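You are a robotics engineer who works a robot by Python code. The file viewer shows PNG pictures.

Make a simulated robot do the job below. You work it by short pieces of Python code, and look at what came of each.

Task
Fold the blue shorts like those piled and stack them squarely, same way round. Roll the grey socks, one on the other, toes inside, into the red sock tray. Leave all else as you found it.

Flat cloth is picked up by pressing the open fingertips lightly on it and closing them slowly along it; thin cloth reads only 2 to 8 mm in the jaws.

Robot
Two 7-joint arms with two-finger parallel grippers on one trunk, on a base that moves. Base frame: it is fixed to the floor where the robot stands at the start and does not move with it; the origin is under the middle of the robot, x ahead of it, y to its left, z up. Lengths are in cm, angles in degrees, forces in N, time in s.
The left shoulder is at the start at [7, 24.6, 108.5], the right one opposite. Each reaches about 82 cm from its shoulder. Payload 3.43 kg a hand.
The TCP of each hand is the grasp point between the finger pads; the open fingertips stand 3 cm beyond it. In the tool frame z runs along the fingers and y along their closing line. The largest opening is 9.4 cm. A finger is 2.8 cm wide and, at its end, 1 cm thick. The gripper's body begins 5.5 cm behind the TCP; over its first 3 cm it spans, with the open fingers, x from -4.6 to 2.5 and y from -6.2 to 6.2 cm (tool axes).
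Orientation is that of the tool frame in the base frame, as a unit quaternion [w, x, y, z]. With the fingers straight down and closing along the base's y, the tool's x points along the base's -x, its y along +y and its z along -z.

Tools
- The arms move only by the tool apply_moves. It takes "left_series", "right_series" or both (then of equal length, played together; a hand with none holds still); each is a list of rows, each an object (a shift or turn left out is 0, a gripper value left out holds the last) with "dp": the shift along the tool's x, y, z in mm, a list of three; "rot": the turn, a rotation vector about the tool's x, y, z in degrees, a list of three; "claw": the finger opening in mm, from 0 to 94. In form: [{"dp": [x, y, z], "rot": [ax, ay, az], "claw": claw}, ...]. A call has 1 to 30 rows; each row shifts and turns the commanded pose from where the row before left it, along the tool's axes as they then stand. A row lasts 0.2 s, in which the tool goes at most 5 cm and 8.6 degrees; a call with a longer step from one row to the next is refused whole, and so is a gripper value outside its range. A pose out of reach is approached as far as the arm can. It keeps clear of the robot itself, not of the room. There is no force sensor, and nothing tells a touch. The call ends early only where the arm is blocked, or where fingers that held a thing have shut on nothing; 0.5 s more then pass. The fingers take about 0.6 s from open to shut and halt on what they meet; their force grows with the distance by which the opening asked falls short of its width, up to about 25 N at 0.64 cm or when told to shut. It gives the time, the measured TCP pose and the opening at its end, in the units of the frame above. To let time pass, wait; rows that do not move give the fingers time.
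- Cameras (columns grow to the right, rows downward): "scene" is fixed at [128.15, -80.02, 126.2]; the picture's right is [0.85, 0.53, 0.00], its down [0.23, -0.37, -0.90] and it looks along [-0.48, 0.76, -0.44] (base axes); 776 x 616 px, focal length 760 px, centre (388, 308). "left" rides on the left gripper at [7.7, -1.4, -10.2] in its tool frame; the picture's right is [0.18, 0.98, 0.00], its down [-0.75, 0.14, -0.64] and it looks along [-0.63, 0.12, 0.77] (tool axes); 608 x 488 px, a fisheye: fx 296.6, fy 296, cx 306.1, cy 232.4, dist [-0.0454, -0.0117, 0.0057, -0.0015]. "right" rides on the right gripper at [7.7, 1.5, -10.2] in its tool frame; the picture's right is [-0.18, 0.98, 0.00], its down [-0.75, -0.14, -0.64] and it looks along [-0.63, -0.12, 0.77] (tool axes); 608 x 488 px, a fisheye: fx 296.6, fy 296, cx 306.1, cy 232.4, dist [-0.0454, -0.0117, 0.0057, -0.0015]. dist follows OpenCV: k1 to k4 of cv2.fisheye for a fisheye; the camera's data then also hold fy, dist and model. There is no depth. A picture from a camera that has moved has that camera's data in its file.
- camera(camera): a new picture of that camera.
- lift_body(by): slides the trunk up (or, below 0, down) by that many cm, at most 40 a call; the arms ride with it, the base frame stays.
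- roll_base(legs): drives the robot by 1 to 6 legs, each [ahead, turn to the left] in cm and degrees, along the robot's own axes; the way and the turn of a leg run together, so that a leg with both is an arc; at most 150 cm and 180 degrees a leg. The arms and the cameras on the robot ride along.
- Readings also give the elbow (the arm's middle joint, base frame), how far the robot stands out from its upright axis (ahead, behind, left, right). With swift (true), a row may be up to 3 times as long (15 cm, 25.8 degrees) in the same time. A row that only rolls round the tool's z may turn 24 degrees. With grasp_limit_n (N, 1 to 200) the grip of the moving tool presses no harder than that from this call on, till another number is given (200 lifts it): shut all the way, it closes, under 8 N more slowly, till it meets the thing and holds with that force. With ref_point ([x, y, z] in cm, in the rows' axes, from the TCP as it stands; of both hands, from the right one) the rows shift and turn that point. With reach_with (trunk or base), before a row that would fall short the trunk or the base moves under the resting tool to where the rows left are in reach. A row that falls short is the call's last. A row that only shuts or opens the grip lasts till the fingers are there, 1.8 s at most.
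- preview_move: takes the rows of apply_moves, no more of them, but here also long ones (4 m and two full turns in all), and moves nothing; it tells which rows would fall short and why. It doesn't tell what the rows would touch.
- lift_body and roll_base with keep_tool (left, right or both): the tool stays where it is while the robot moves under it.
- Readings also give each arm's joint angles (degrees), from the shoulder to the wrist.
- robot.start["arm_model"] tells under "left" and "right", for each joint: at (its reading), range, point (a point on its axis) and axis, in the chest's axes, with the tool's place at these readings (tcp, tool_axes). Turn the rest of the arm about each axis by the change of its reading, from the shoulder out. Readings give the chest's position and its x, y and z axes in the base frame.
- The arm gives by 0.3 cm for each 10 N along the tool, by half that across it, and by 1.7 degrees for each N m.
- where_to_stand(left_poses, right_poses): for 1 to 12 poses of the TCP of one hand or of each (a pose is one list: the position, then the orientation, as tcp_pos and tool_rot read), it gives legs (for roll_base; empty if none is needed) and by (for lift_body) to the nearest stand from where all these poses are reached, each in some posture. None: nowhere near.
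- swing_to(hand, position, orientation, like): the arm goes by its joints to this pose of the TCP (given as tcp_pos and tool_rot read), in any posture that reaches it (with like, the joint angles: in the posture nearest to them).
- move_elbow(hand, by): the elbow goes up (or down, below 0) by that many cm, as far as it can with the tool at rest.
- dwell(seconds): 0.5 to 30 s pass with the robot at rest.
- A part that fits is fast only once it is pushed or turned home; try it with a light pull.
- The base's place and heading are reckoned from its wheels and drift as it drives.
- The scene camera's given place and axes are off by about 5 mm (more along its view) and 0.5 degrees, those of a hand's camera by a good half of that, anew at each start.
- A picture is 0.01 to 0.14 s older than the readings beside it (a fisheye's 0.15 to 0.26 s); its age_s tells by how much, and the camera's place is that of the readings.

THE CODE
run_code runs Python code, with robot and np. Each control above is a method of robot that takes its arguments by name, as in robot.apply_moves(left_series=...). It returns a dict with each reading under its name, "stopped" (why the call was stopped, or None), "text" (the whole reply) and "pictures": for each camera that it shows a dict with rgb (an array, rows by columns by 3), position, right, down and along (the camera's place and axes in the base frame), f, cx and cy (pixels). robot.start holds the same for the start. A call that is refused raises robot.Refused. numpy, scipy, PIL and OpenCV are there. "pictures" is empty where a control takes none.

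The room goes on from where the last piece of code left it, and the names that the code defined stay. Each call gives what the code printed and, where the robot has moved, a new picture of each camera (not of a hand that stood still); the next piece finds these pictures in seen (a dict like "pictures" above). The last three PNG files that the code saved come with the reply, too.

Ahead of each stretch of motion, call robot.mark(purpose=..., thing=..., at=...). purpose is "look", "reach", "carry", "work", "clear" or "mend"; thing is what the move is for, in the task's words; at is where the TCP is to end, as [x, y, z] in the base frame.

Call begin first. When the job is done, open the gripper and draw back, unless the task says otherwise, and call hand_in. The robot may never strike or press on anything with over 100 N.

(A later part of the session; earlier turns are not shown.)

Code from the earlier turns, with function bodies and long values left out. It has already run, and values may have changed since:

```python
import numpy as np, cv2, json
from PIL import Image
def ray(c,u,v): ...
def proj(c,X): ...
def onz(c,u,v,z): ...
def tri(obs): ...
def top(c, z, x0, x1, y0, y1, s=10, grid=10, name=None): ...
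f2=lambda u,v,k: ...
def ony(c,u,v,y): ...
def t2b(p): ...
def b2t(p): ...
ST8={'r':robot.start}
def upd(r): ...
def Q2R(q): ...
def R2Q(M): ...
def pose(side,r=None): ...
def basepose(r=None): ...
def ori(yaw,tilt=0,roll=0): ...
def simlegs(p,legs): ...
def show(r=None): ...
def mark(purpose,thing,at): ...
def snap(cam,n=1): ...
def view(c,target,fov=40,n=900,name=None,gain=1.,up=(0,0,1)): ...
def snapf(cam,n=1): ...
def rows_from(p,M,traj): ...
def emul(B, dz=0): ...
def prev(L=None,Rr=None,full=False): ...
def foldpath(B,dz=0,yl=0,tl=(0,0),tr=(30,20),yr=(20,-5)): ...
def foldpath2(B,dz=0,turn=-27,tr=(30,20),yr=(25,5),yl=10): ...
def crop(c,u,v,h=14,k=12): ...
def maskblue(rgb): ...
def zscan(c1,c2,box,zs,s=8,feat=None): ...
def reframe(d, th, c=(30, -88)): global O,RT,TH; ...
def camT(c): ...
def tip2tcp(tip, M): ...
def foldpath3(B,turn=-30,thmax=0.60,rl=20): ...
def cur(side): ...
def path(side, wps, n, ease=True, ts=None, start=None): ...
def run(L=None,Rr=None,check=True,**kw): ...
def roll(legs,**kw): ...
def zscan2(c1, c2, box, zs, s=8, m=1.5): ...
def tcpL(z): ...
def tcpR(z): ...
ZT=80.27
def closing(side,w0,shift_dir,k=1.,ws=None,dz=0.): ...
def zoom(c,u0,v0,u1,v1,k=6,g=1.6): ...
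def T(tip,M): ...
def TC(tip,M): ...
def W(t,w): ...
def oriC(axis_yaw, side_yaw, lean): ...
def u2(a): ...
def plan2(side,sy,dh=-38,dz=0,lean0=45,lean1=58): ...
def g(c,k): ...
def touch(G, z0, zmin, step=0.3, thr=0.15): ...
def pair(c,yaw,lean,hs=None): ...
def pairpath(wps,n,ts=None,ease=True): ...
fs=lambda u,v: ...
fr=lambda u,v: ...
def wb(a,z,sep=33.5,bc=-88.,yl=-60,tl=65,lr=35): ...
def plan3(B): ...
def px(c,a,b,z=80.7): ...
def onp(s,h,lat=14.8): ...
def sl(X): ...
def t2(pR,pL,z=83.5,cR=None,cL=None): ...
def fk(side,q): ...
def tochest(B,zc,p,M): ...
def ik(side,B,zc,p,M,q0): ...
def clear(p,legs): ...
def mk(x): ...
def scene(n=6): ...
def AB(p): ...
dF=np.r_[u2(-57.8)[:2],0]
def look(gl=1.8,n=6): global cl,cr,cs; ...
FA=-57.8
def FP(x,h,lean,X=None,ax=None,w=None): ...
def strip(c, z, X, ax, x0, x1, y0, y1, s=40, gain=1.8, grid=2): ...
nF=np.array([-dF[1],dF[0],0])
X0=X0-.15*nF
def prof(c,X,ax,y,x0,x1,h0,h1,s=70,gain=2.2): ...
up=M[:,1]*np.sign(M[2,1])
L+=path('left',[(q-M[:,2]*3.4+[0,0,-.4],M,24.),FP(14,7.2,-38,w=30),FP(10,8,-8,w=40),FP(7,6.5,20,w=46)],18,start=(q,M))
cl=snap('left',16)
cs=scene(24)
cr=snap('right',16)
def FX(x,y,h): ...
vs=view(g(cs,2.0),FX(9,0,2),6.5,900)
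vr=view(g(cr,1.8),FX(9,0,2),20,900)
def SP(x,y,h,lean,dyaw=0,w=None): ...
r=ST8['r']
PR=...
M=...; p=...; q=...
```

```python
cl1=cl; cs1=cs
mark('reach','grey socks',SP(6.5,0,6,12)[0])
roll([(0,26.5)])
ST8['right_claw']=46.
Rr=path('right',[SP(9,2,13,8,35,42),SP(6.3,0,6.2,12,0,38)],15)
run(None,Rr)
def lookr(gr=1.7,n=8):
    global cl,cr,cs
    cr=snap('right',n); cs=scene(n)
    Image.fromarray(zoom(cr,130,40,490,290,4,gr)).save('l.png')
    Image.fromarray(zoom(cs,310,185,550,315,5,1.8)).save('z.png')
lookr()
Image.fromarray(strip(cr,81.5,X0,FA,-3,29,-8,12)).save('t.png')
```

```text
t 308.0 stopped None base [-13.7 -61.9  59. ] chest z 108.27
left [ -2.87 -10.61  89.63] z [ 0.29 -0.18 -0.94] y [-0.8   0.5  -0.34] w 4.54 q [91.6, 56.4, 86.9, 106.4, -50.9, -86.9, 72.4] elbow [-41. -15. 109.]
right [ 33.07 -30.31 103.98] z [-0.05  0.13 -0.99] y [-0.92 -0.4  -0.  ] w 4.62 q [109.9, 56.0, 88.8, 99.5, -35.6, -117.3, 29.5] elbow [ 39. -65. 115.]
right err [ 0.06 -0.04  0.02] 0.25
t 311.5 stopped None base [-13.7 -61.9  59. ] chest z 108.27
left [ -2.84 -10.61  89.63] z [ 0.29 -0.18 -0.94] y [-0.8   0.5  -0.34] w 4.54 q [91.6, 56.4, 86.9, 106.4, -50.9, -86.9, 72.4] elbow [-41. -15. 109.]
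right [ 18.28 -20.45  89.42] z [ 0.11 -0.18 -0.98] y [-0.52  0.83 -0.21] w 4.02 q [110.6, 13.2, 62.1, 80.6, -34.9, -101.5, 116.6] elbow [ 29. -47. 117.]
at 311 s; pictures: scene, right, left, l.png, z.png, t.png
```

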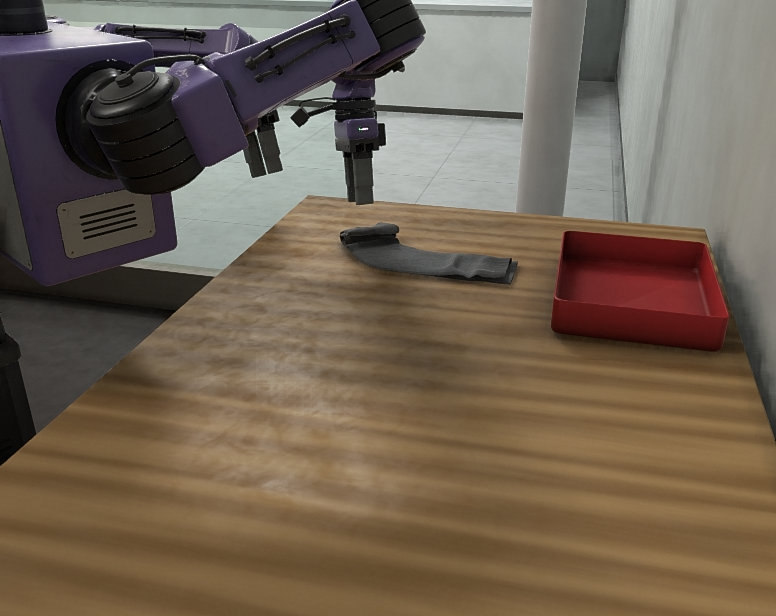

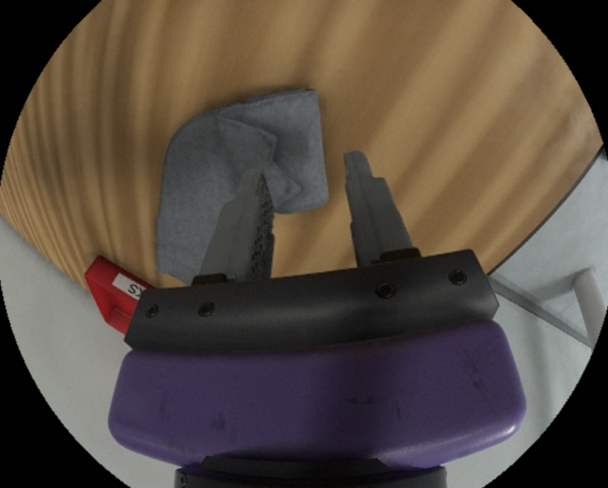

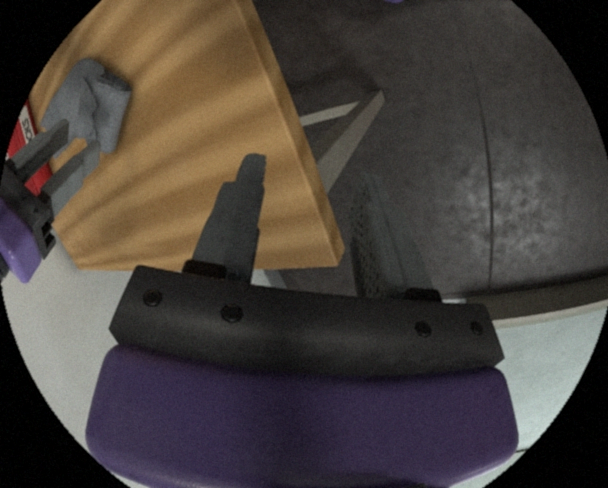

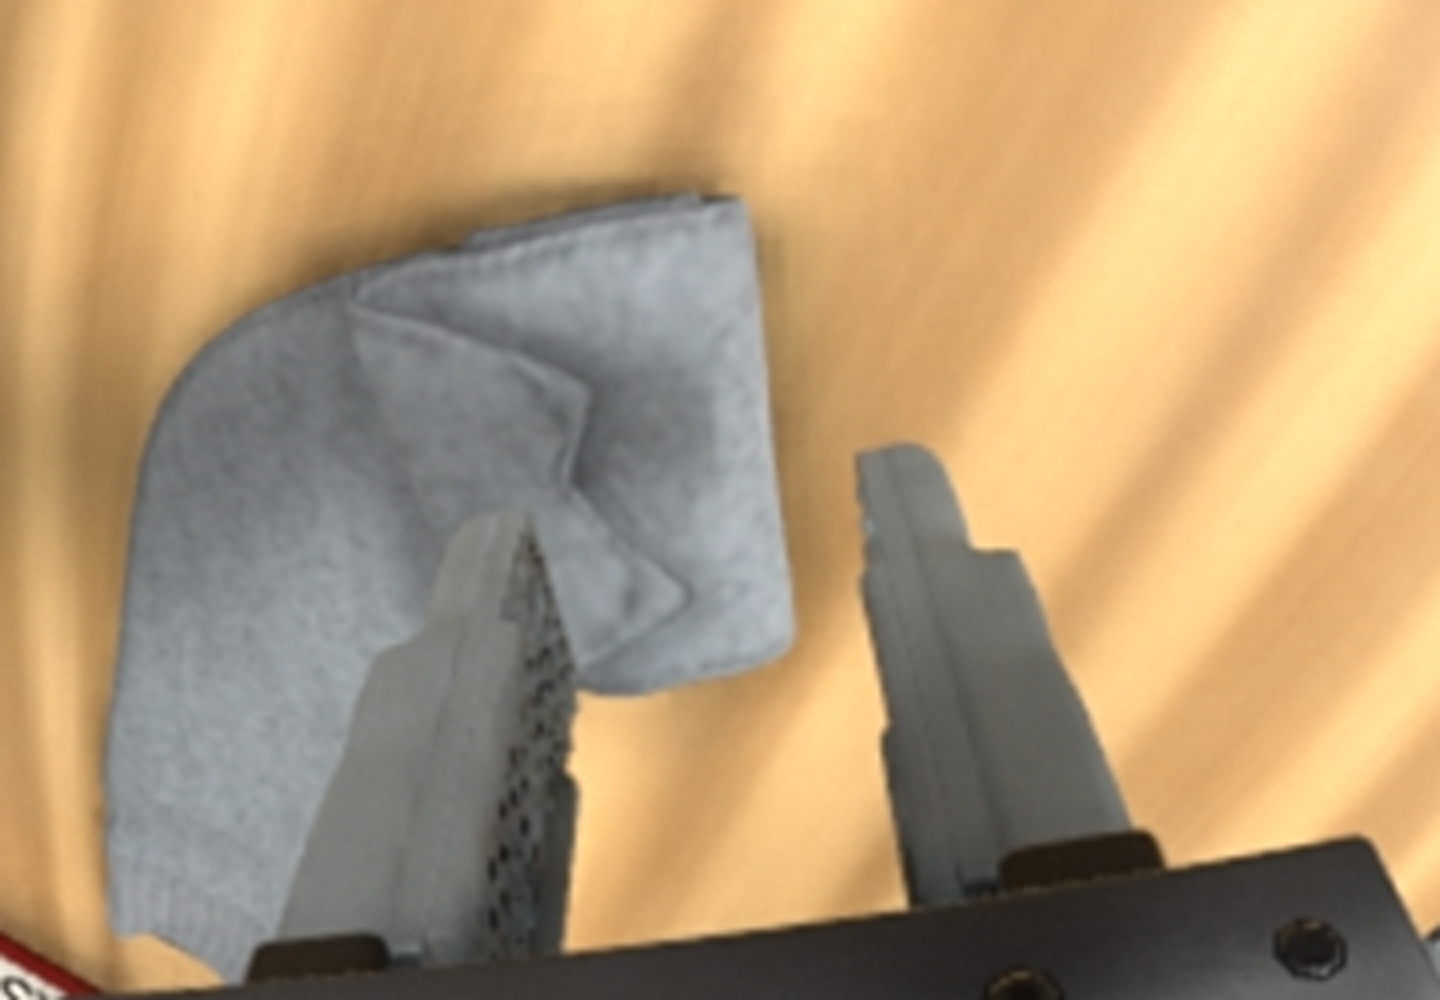

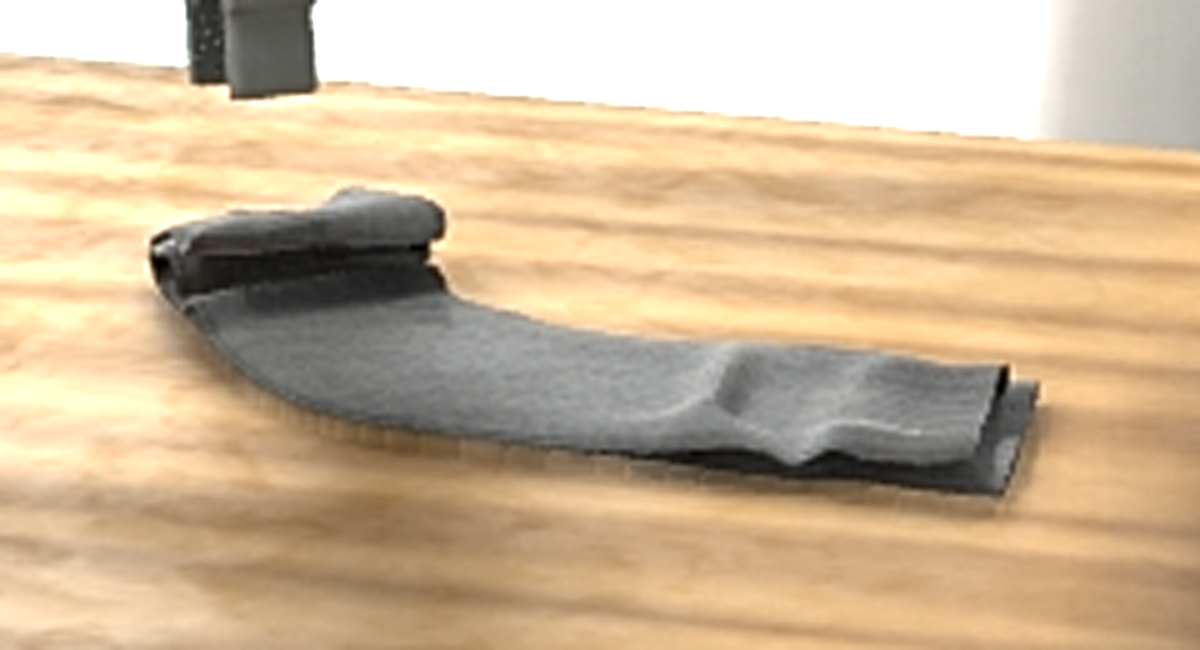

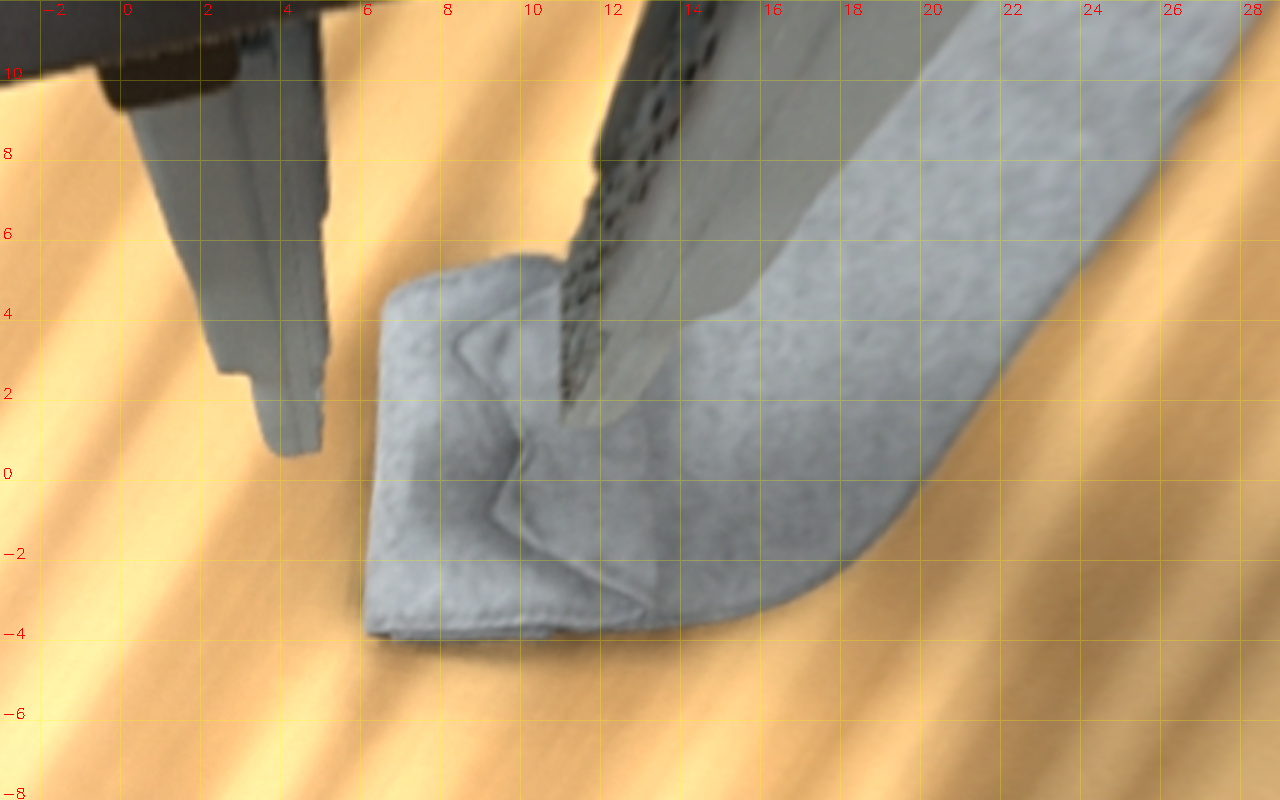

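```python
def pinpose(xf,y,hf,w,lean,dyaw=0,cmd=None):
    # front pad's tip edge at (xf,y,hf)
    e=np.r_[u2(FA+dyaw)[:2],0]; c=e*np.cos(np.radians(lean))+np.array([0,0,np.sin(np.radians(lean))])
    return W(TC(FX(xf,y,hf)-c*w/20,oriC(FA+dyaw,90,lean)),float(w if cmd is None else cmd))
ST8['right_claw']=38.
a=pinpose(8.6,.1,1.0,37,12,-1.5)
Rr=path('right',[(a[0]+[0,0,2.2],a[1],37.),a],6)
for w in(32,27,22,17,12): Rr.append(pinpose(8.6,.1,1.0,w,12,-1.5))
for c_ in(5,0,0): Rr.append(pinpose(8.6,.1,1.0,9,12,-1.5,c_))
mark('reach','grey socks',Rr[-1][0])
run(None,Rr); lookr()
```

```text
right err [-0.03 -0.03  0.15] 0.32
t 319.5 stopped None base [-13.7 -61.9  59. ] chest z 108.22
left [ -2.86 -10.63  89.65] z [ 0.29 -0.18 -0.94] y [-0.8   0.5  -0.34] w 4.54 q [91.7, 56.4, 86.9, 106.4, -50.9, -87.0, 72.5] elbow [-41. -15. 109.]
right [ 19.3  -21.94  84.26] z [ 0.11 -0.18 -0.98] y [-0.5   0.84 -0.21] w 0.0 q [107.0, 15.3, 58.9, 84.1, -41.8, -94.0, 116.2] elbow [ 30. -47. 115.]
at 320 s; pictures: scene, right, l.png, z.png
```

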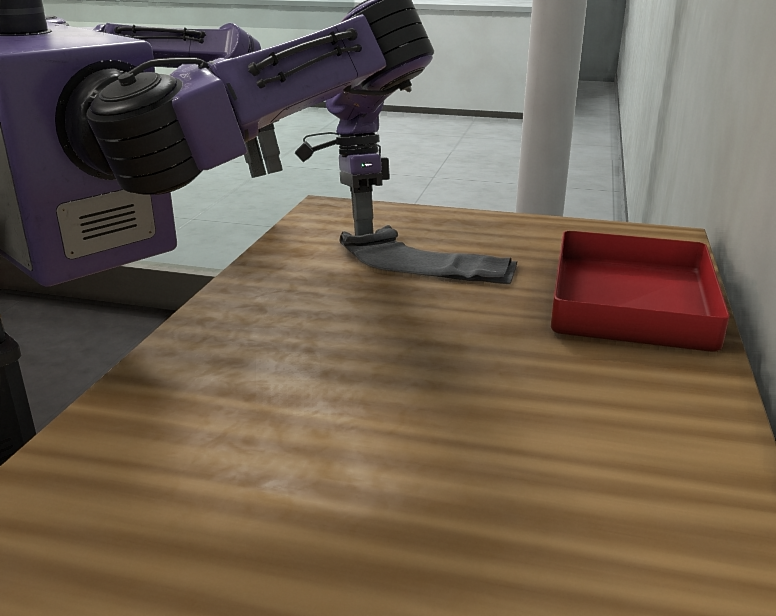

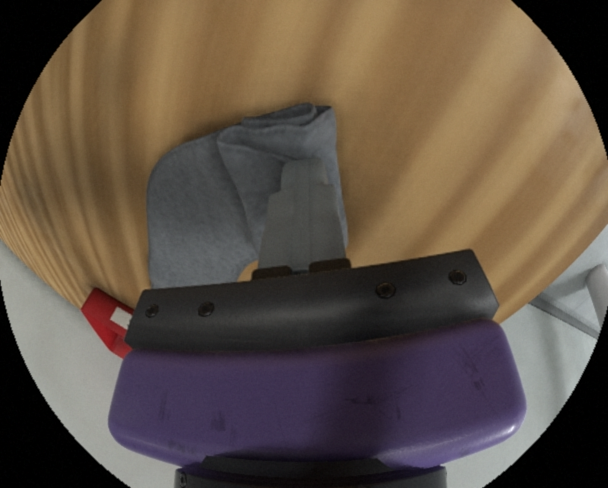

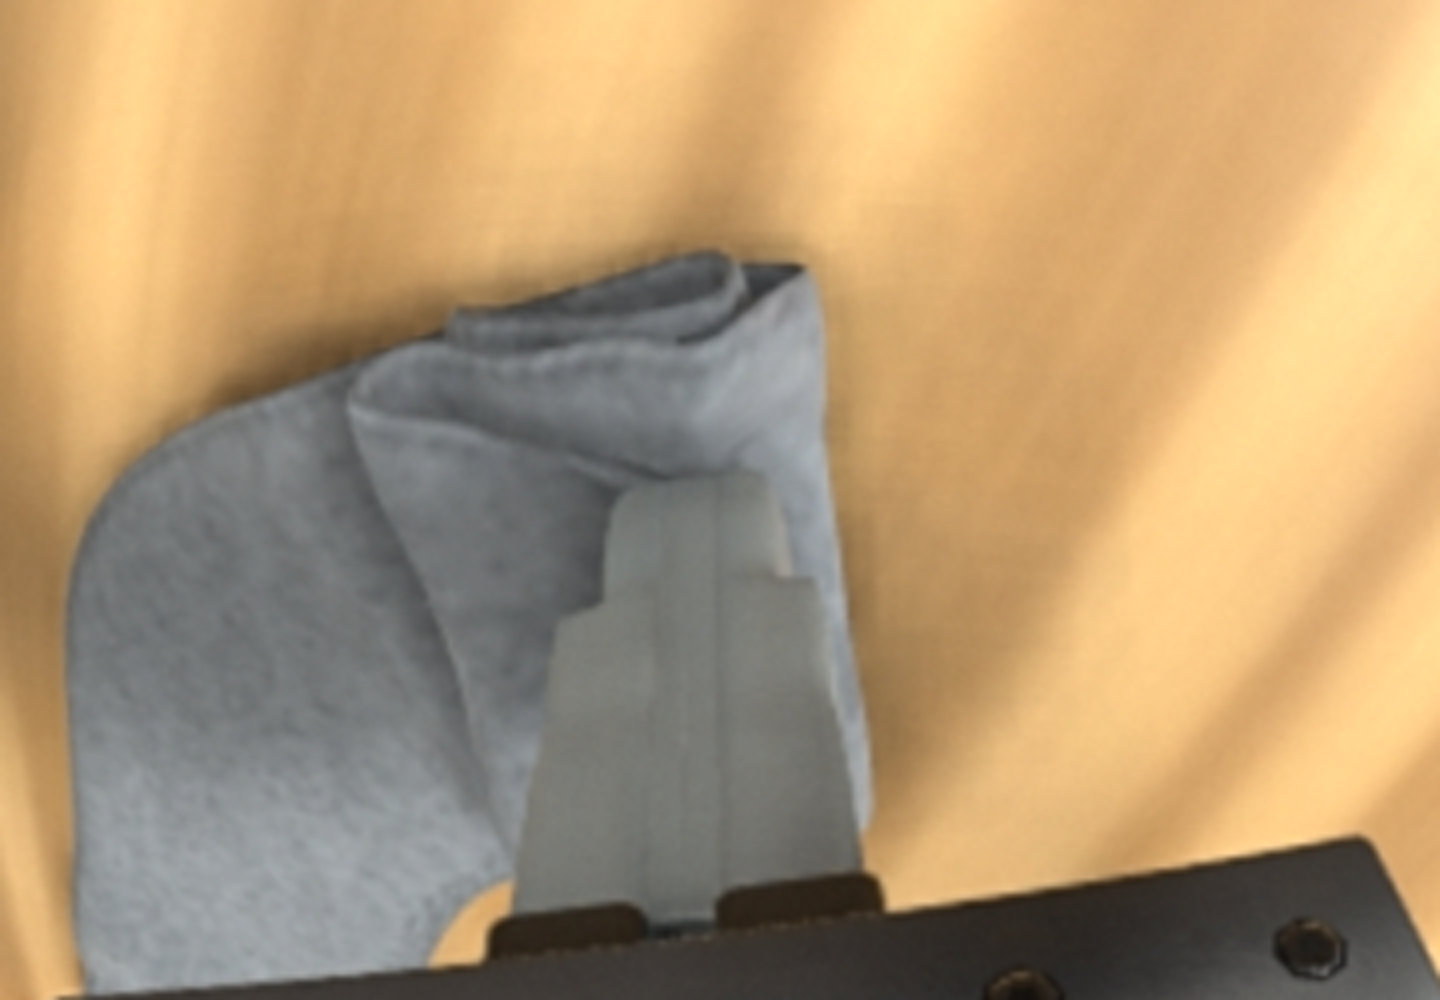

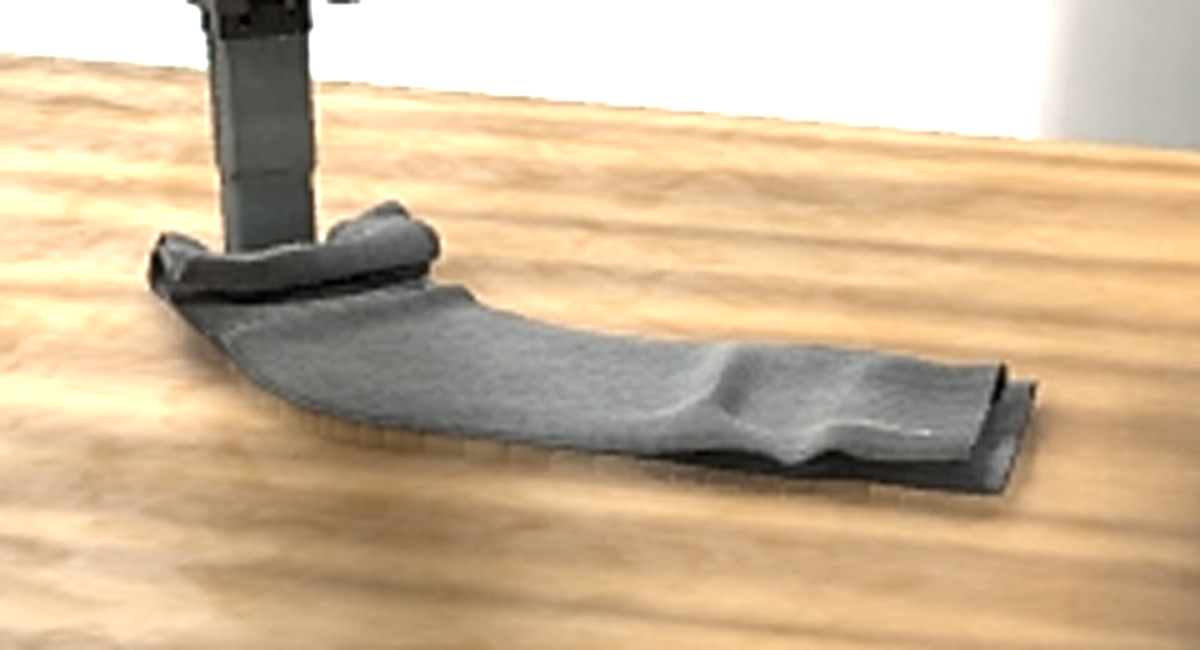

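```python
def lowpose(xl,y,hl,w,lean,dyaw=0,cmd=None):
    # rear (lower) pad's tip edge at (xl,y,hl)
    e=np.r_[u2(FA+dyaw)[:2],0]; c=e*np.cos(np.radians(lean))+np.array([0,0,np.sin(np.radians(lean))])
    return W(TC(FX(xl,y,hl)+c*w/20,oriC(FA+dyaw,90,lean)),float(w if cmd is None else cmd))
p,M=cur('right'); ST8['right_claw']=0.
Rr=path('right',[(p+[0,0,2.6],M,0.),lowpose(4.6,.1,3.2,30,28,-1.5),lowpose(4.6,.1,.45,56,38,-1.5)],11,ts=[0,1,2.4,3.6])
mark('mend','grey socks',Rr[-1][0])
run(None,Rr); lookr()
Image.fromarray(strip(cr,81.5,X0,FA,-3,29,-8,12)).save('t.png')
```

```text
right err [-0.01 -0.02  0.02] 0.17
t 322.4 stopped None base [-13.7 -61.9  59. ] chest z 108.21
left [ -2.85 -10.61  89.64] z [ 0.29 -0.18 -0.94] y [-0.8   0.5  -0.34] w 4.54 q [91.7, 56.4, 86.9, 106.4, -50.9, -87.0, 72.5] elbow [-41. -15. 109.]
right [ 17.91 -19.77  84.83] z [ 0.32 -0.53 -0.79] y [-0.4   0.68 -0.62] w 5.6 q [101.0, -11.2, 47.5, 49.5, -12.3, -129.5, 123.3] elbow [ 19. -41. 112.]
at 322 s; pictures: scene, right, l.png, z.png, t.png
```

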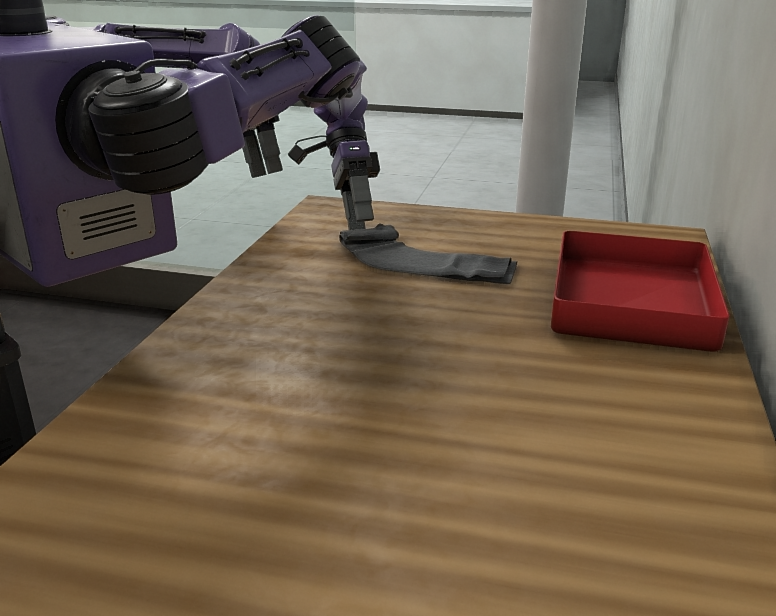

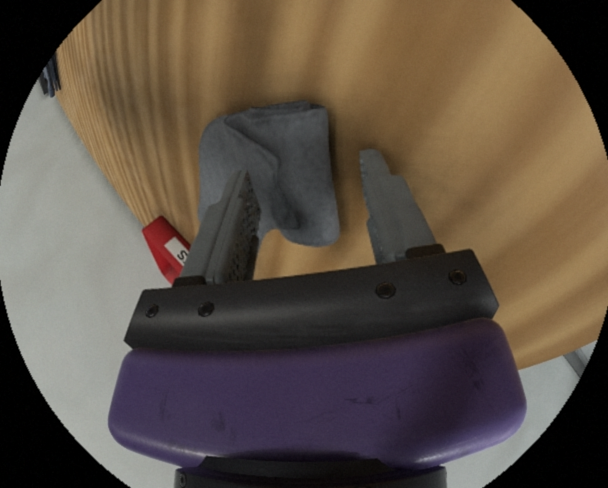

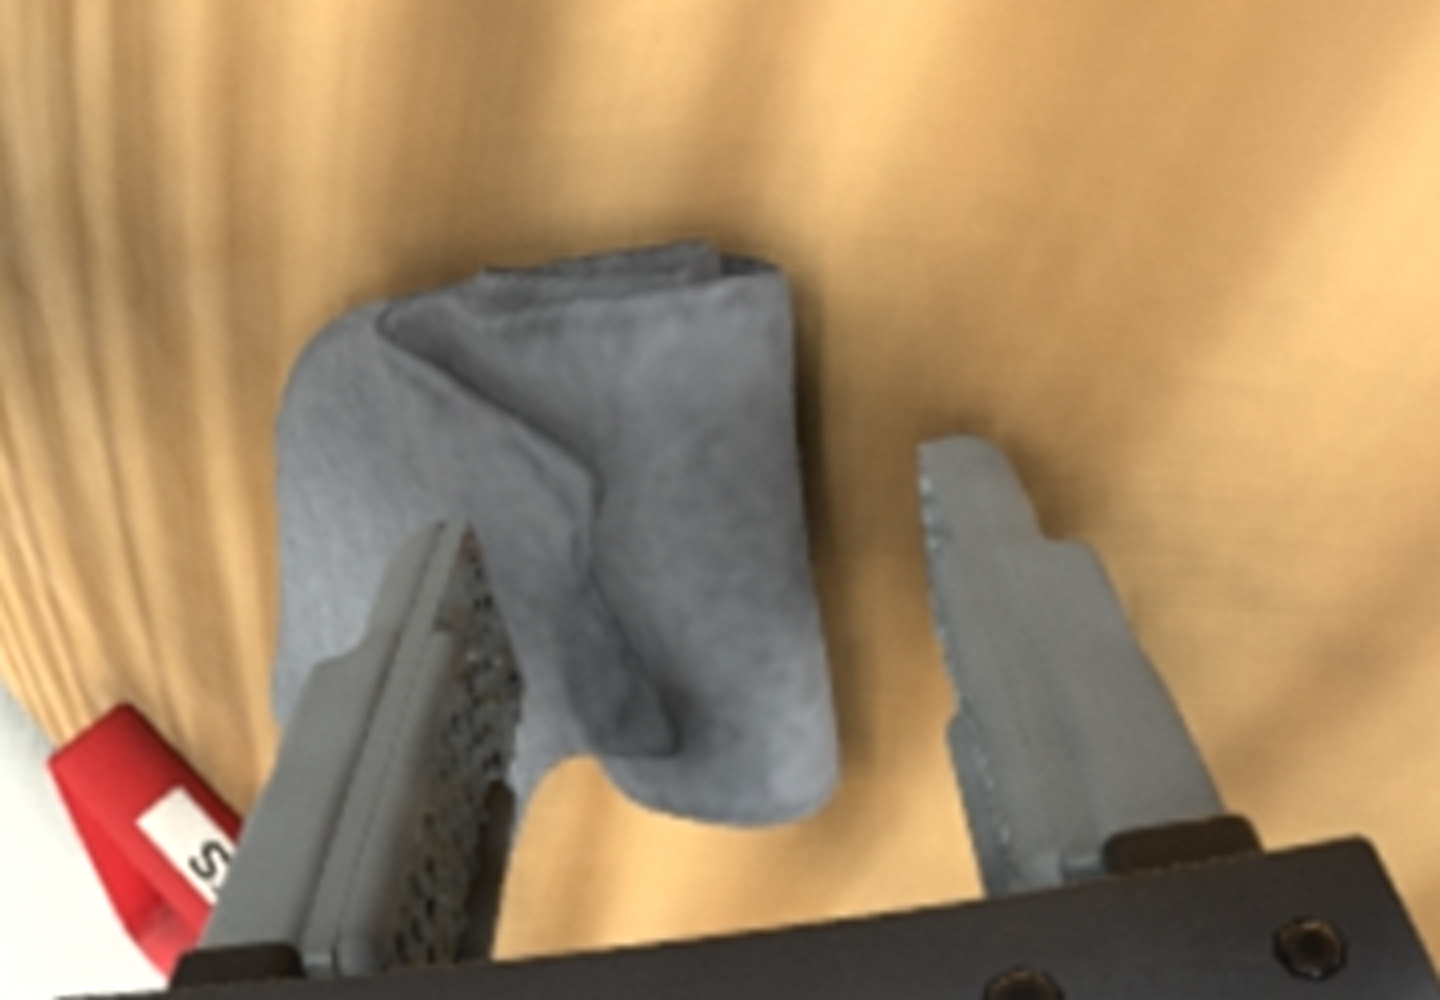

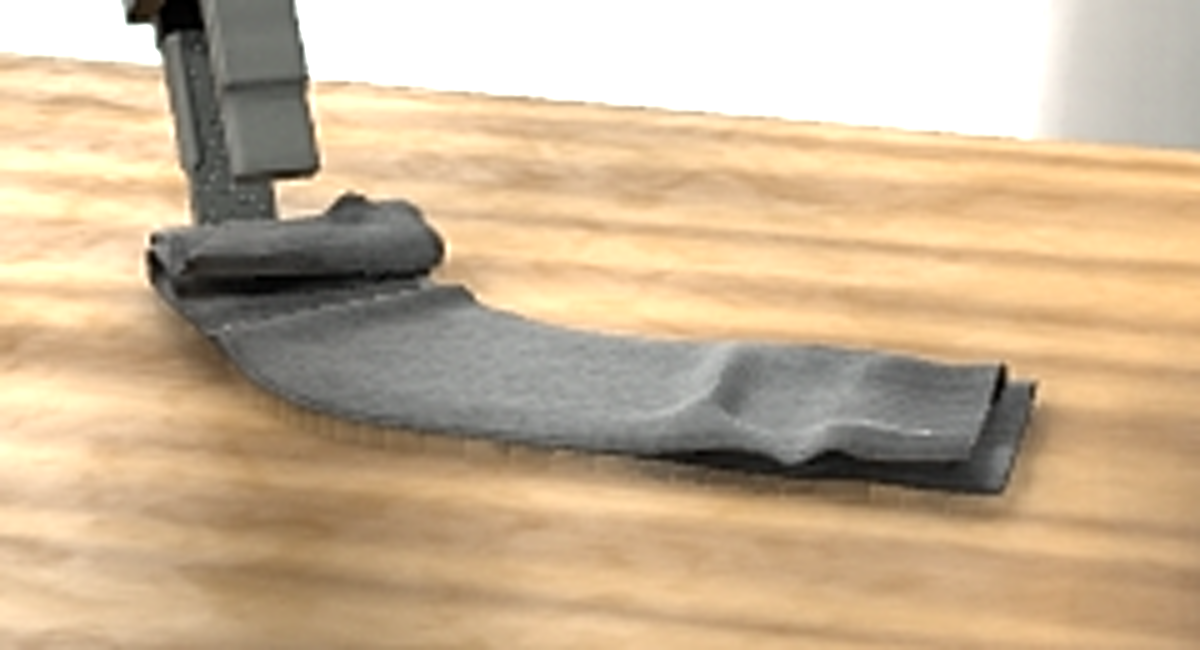

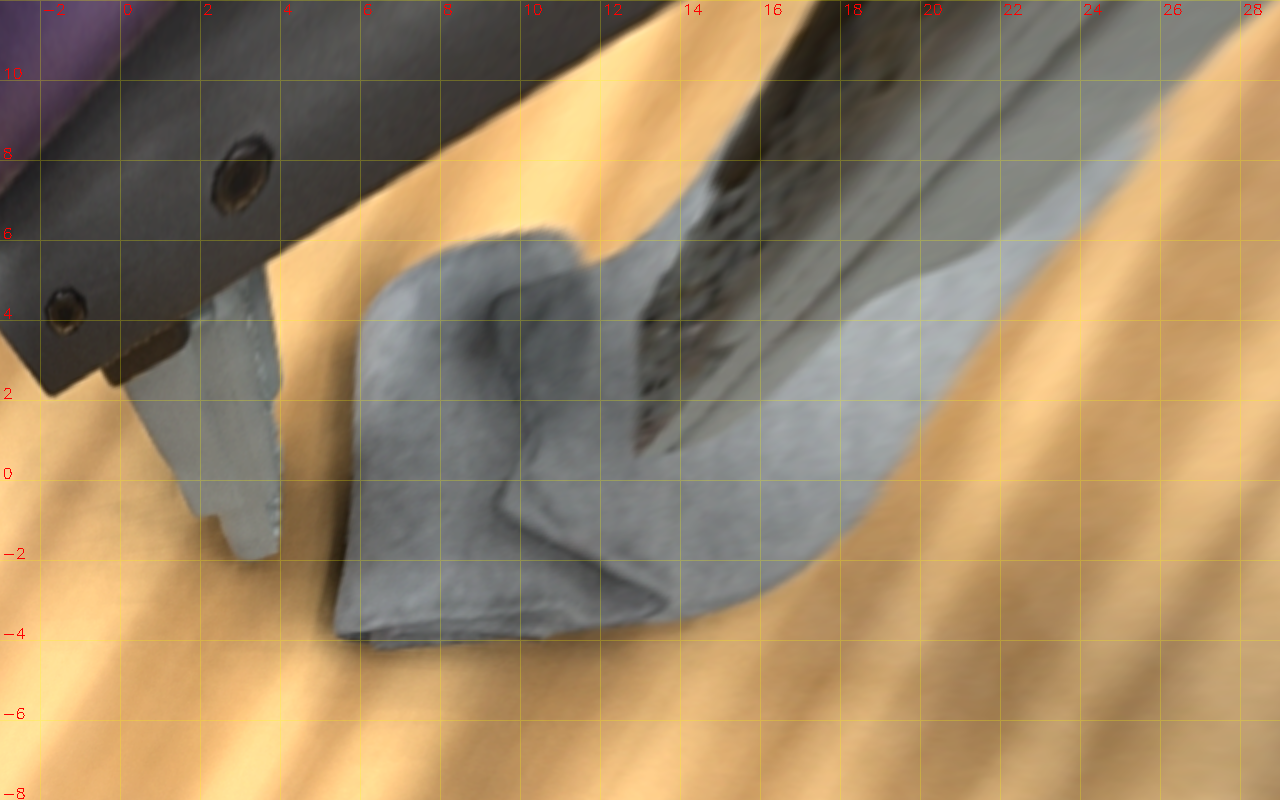

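```python
seq=[(5.3,52),(5.9,46),(6.5,39),(7.1,32),(7.6,25),(8.0,19),(8.4,14),(8.6,11)]
cm=[56,52,46,39,32,25,19,14]
Rr=[lowpose(x,.1,.4,w,38,-1.5,c_) for (x,w),c_ in zip(seq,cm)]
Rr+=[lowpose(8.6,.1,.4,11,38,-1.5,c_) for c_ in(8,0,0)]
mark('reach','grey socks',Rr[-1][0])
run(None,Rr); lookr()
```

```text
right err [ 0.03 -0.09  0.16] 0.47
t 325.2 stopped None base [-13.7 -61.9  59. ] chest z 108.26
left [ -2.86 -10.67  89.67] z [ 0.29 -0.18 -0.94] y [-0.8   0.5  -0.34] w 4.54 q [91.6, 56.4, 86.9, 106.4, -50.9, -86.9, 72.4] elbow [-41. -15. 109.]
right [ 19.17 -21.7   83.53] z [ 0.32 -0.53 -0.78] y [-0.4   0.67 -0.62] w 0.94 q [101.3, -6.5, 48.5, 57.0, -16.9, -125.8, 123.4] elbow [ 21. -41. 112.]
at 325 s; pictures: scene, right, l.png, z.png
```

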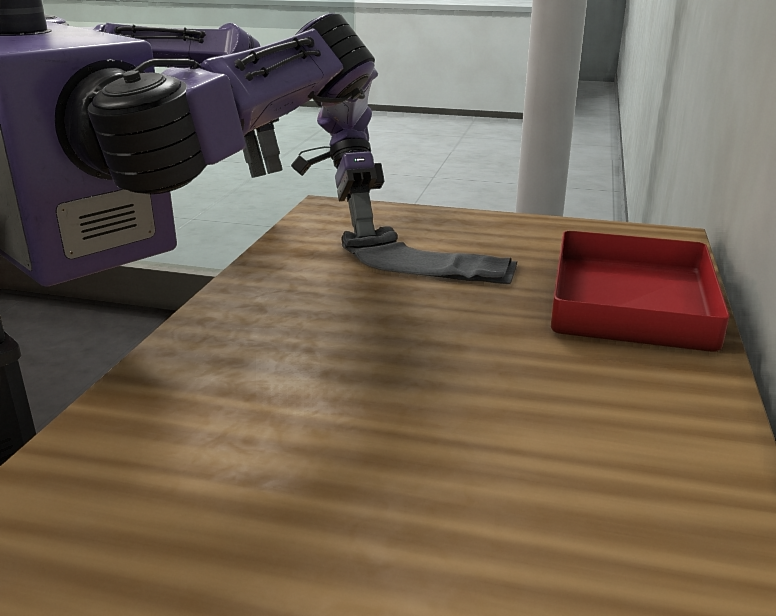

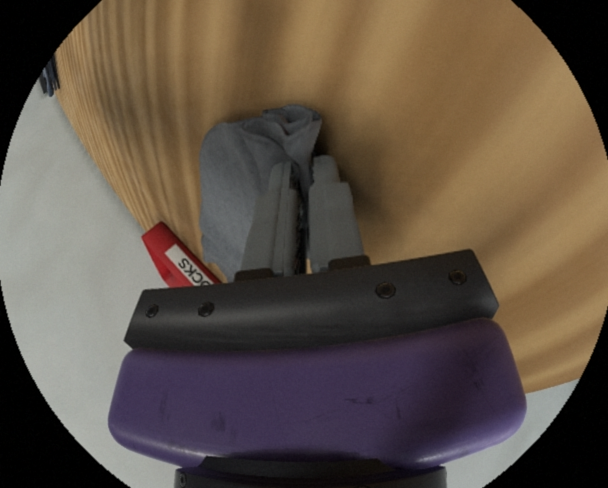

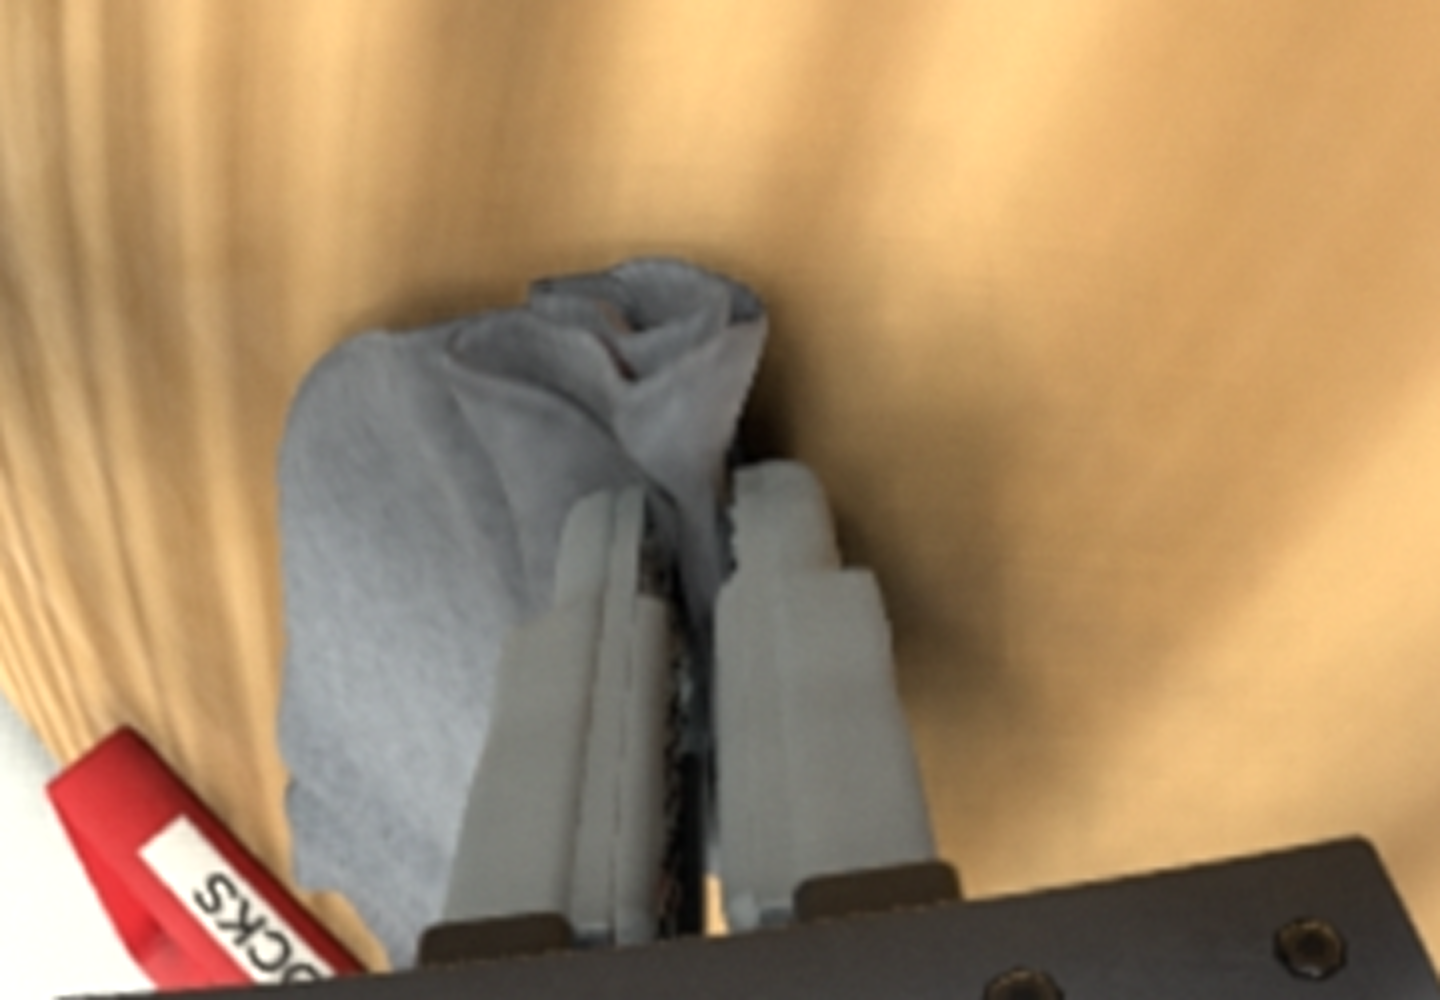

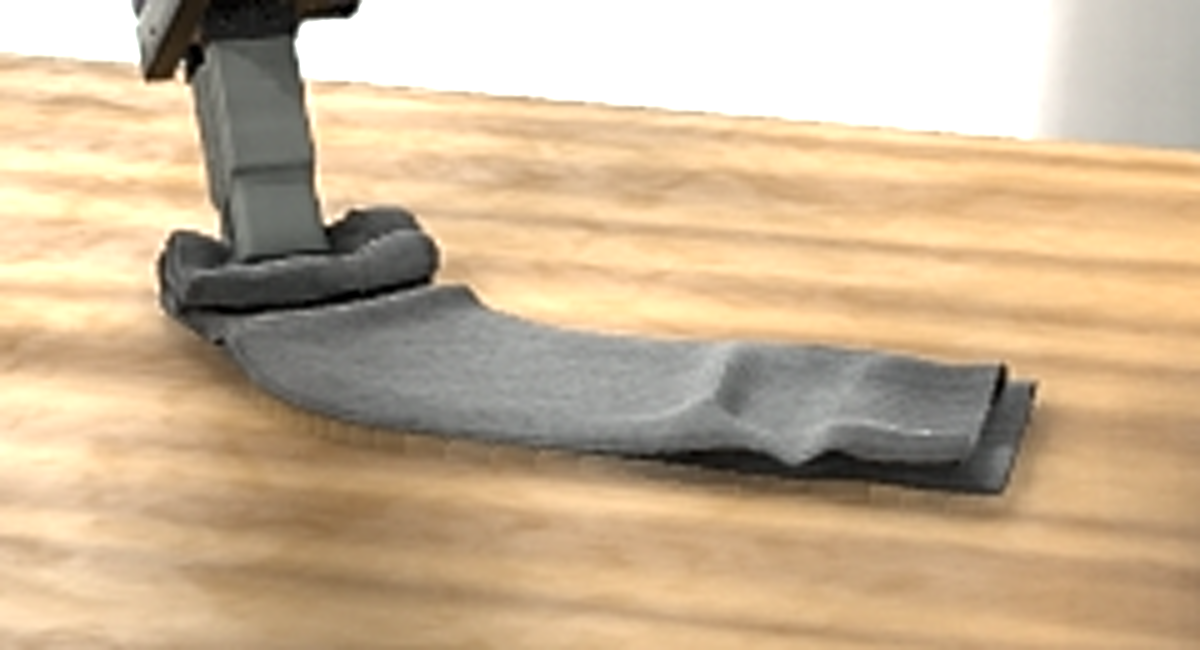

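```python
Rr=path('right',[SP(9.2,.1,2.2,25,0),SP(10.5,.2,4.2,0,5),SP(13,.5,5.0,-26,13),SP(15.2,1.0,4.3,-44,21),SP(16.5,1.4,3.0,-56,26)],17,ts=[0,13,38,64,83,96])
mark('work','grey socks',Rr[-1][0])
run(None,Rr); lookr(2.0)
```

```text
right err [0.09 0.03 0.04] 0.26
t 329.1 stopped None base [-13.7 -61.9  59. ] chest z 108.2
left [ -2.84 -10.62  89.64] z [ 0.29 -0.18 -0.94] y [-0.8   0.5  -0.34] w 4.54 q [91.7, 56.4, 86.9, 106.4, -50.8, -87.0, 72.5] elbow [-41. -15. 109.]
right [ 27.38 -30.1   84.99] z [-0.71  0.43 -0.56] y [-0.47  0.3   0.83] w 0.72 q [79.6, 68.2, 82.1, 101.4, -21.6, -61.2, 22.0] elbow [ 40. -71. 105.]
at 329 s; pictures: scene, right, l.png, z.png
```

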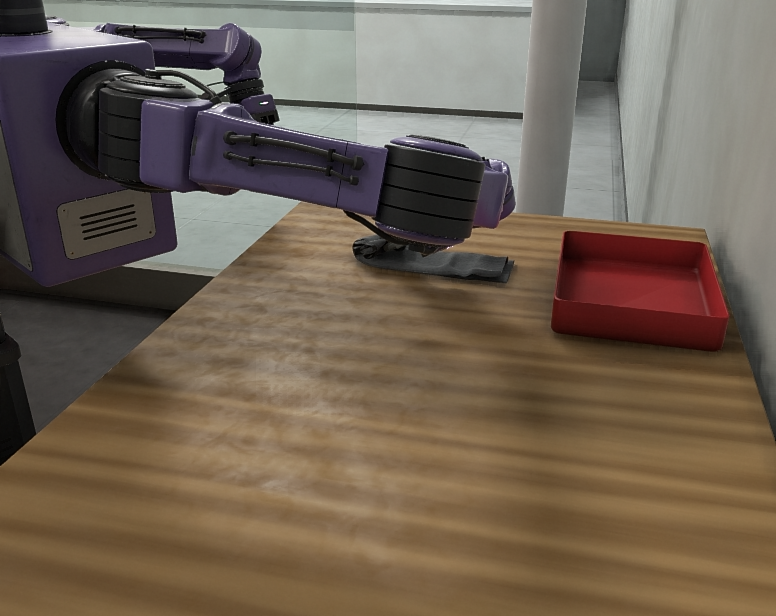

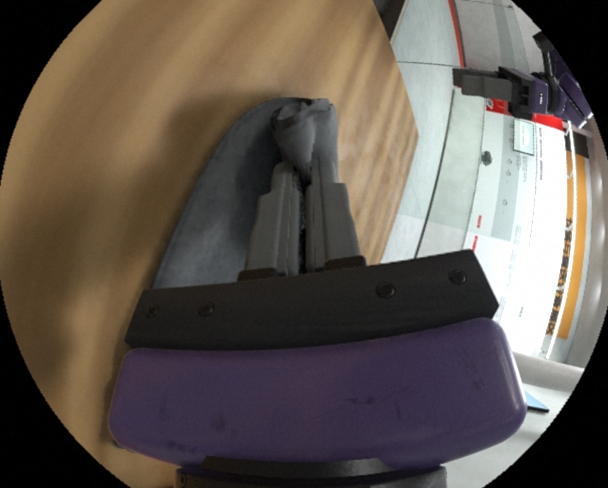

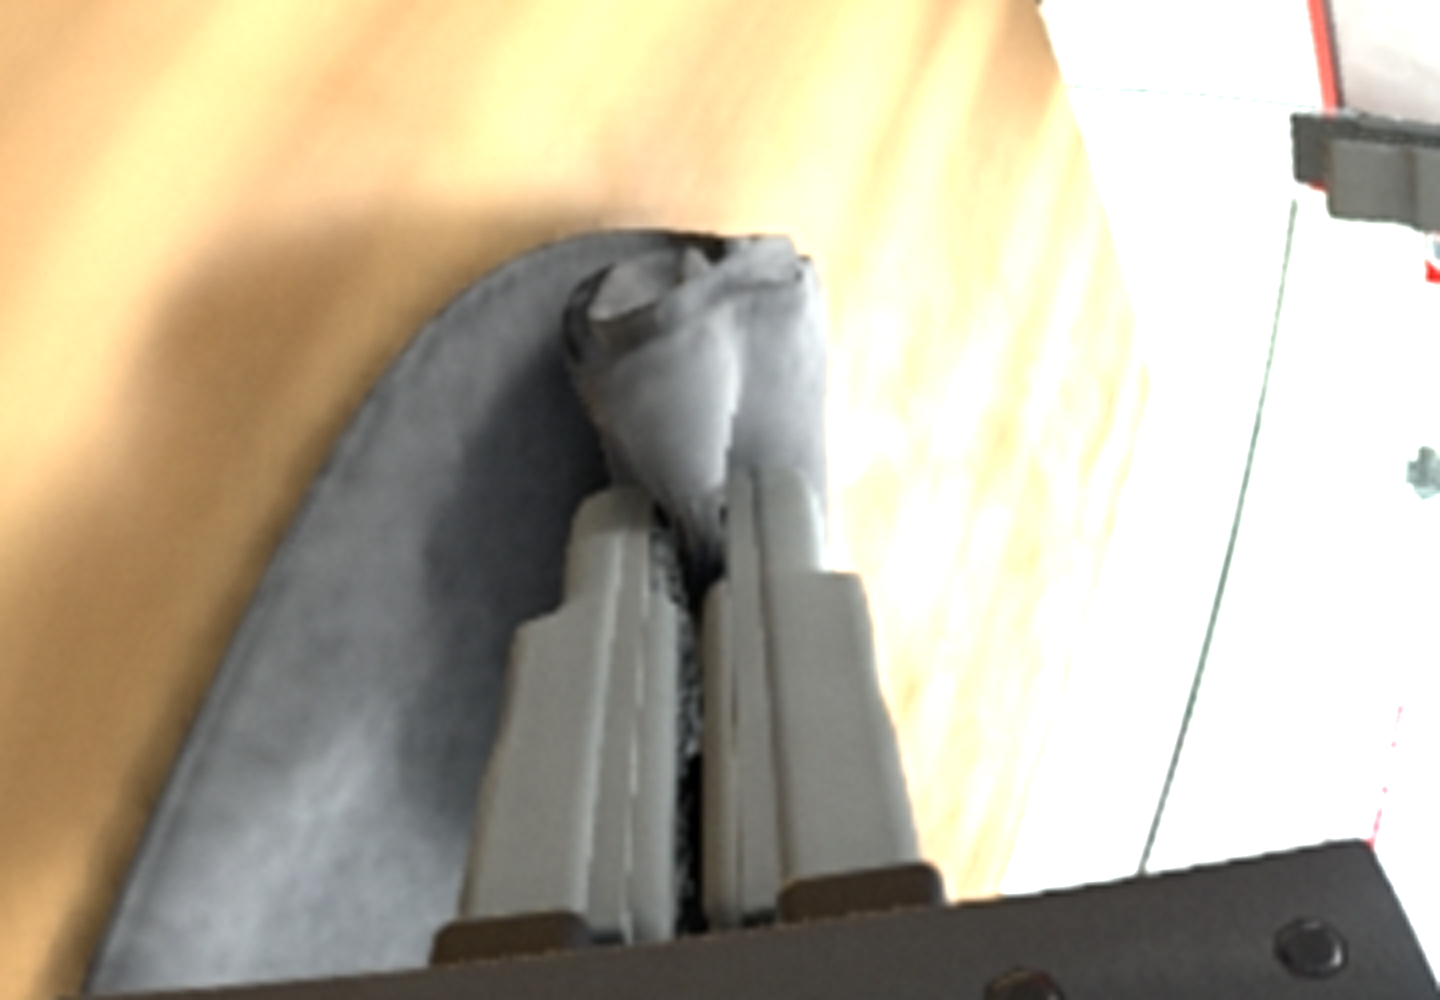

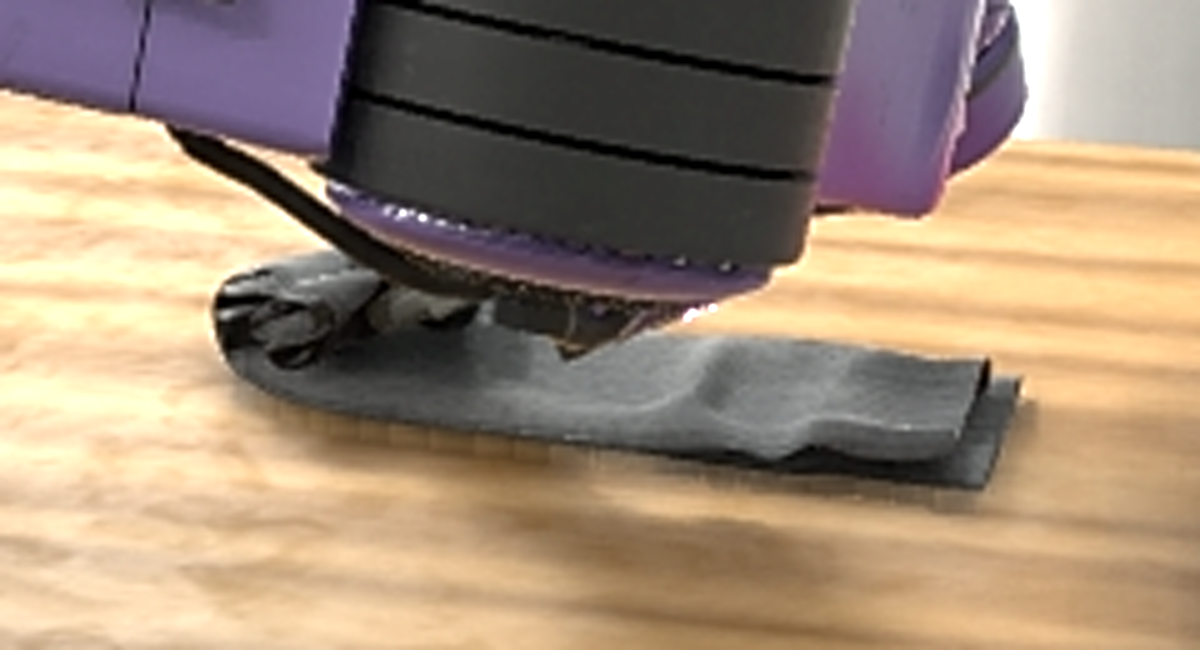

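```python
a=SP(17.2,1.8,2.3,-55,28)
Rr=path('right',[a],3); Rr=[(x,y,0.) for x,y,_ in Rr]
p,M,_=a; up=M[:,1]*np.sign(M[2,1])
Rr+=[(p+up*.4,M,8.),(p+up*.9,M,18.),(p+up*1.0,M,26.)]
ST8['right_claw']=26.; q=Rr[-1][0]
Rr+=path('right',[(q-M[:,2]*3.2+[0,0,-.3],M,28.),SP(20.5,3.5,7.6,-38,29,34),SP(16.5,1.7,8.6,-6,30,44),SP(13,-.1,7,24,30,52)],18,start=(q,M))
mark('work','grey socks',Rr[-1][0])
run(None,Rr); lookr()
Image.fromarray(strip(cr,81.5,X0,FA,3,35,-8,16)).save('t.png')
```

```text
right err [-0.   -0.02 -0.  ] 0.13
t 334.9 stopped None base [-13.7 -61.9  59. ] chest z 108.34
left [ -2.86 -10.61  89.63] z [ 0.29 -0.18 -0.94] y [-0.8   0.5  -0.34] w 4.54 q [91.6, 56.4, 86.8, 106.4, -51.0, -86.8, 72.4] elbow [-41. -15. 109.]
right [ 20.96 -26.11  90.01] z [ 0.36 -0.19 -0.91] y [-0.81  0.43 -0.41] w 5.24 q [112.5, 20.3, 63.1, 97.0, -43.5, -112.3, 103.2] elbow [ 31. -50. 118.]
at 335 s; pictures: scene, right, l.png, z.png, t.png
```

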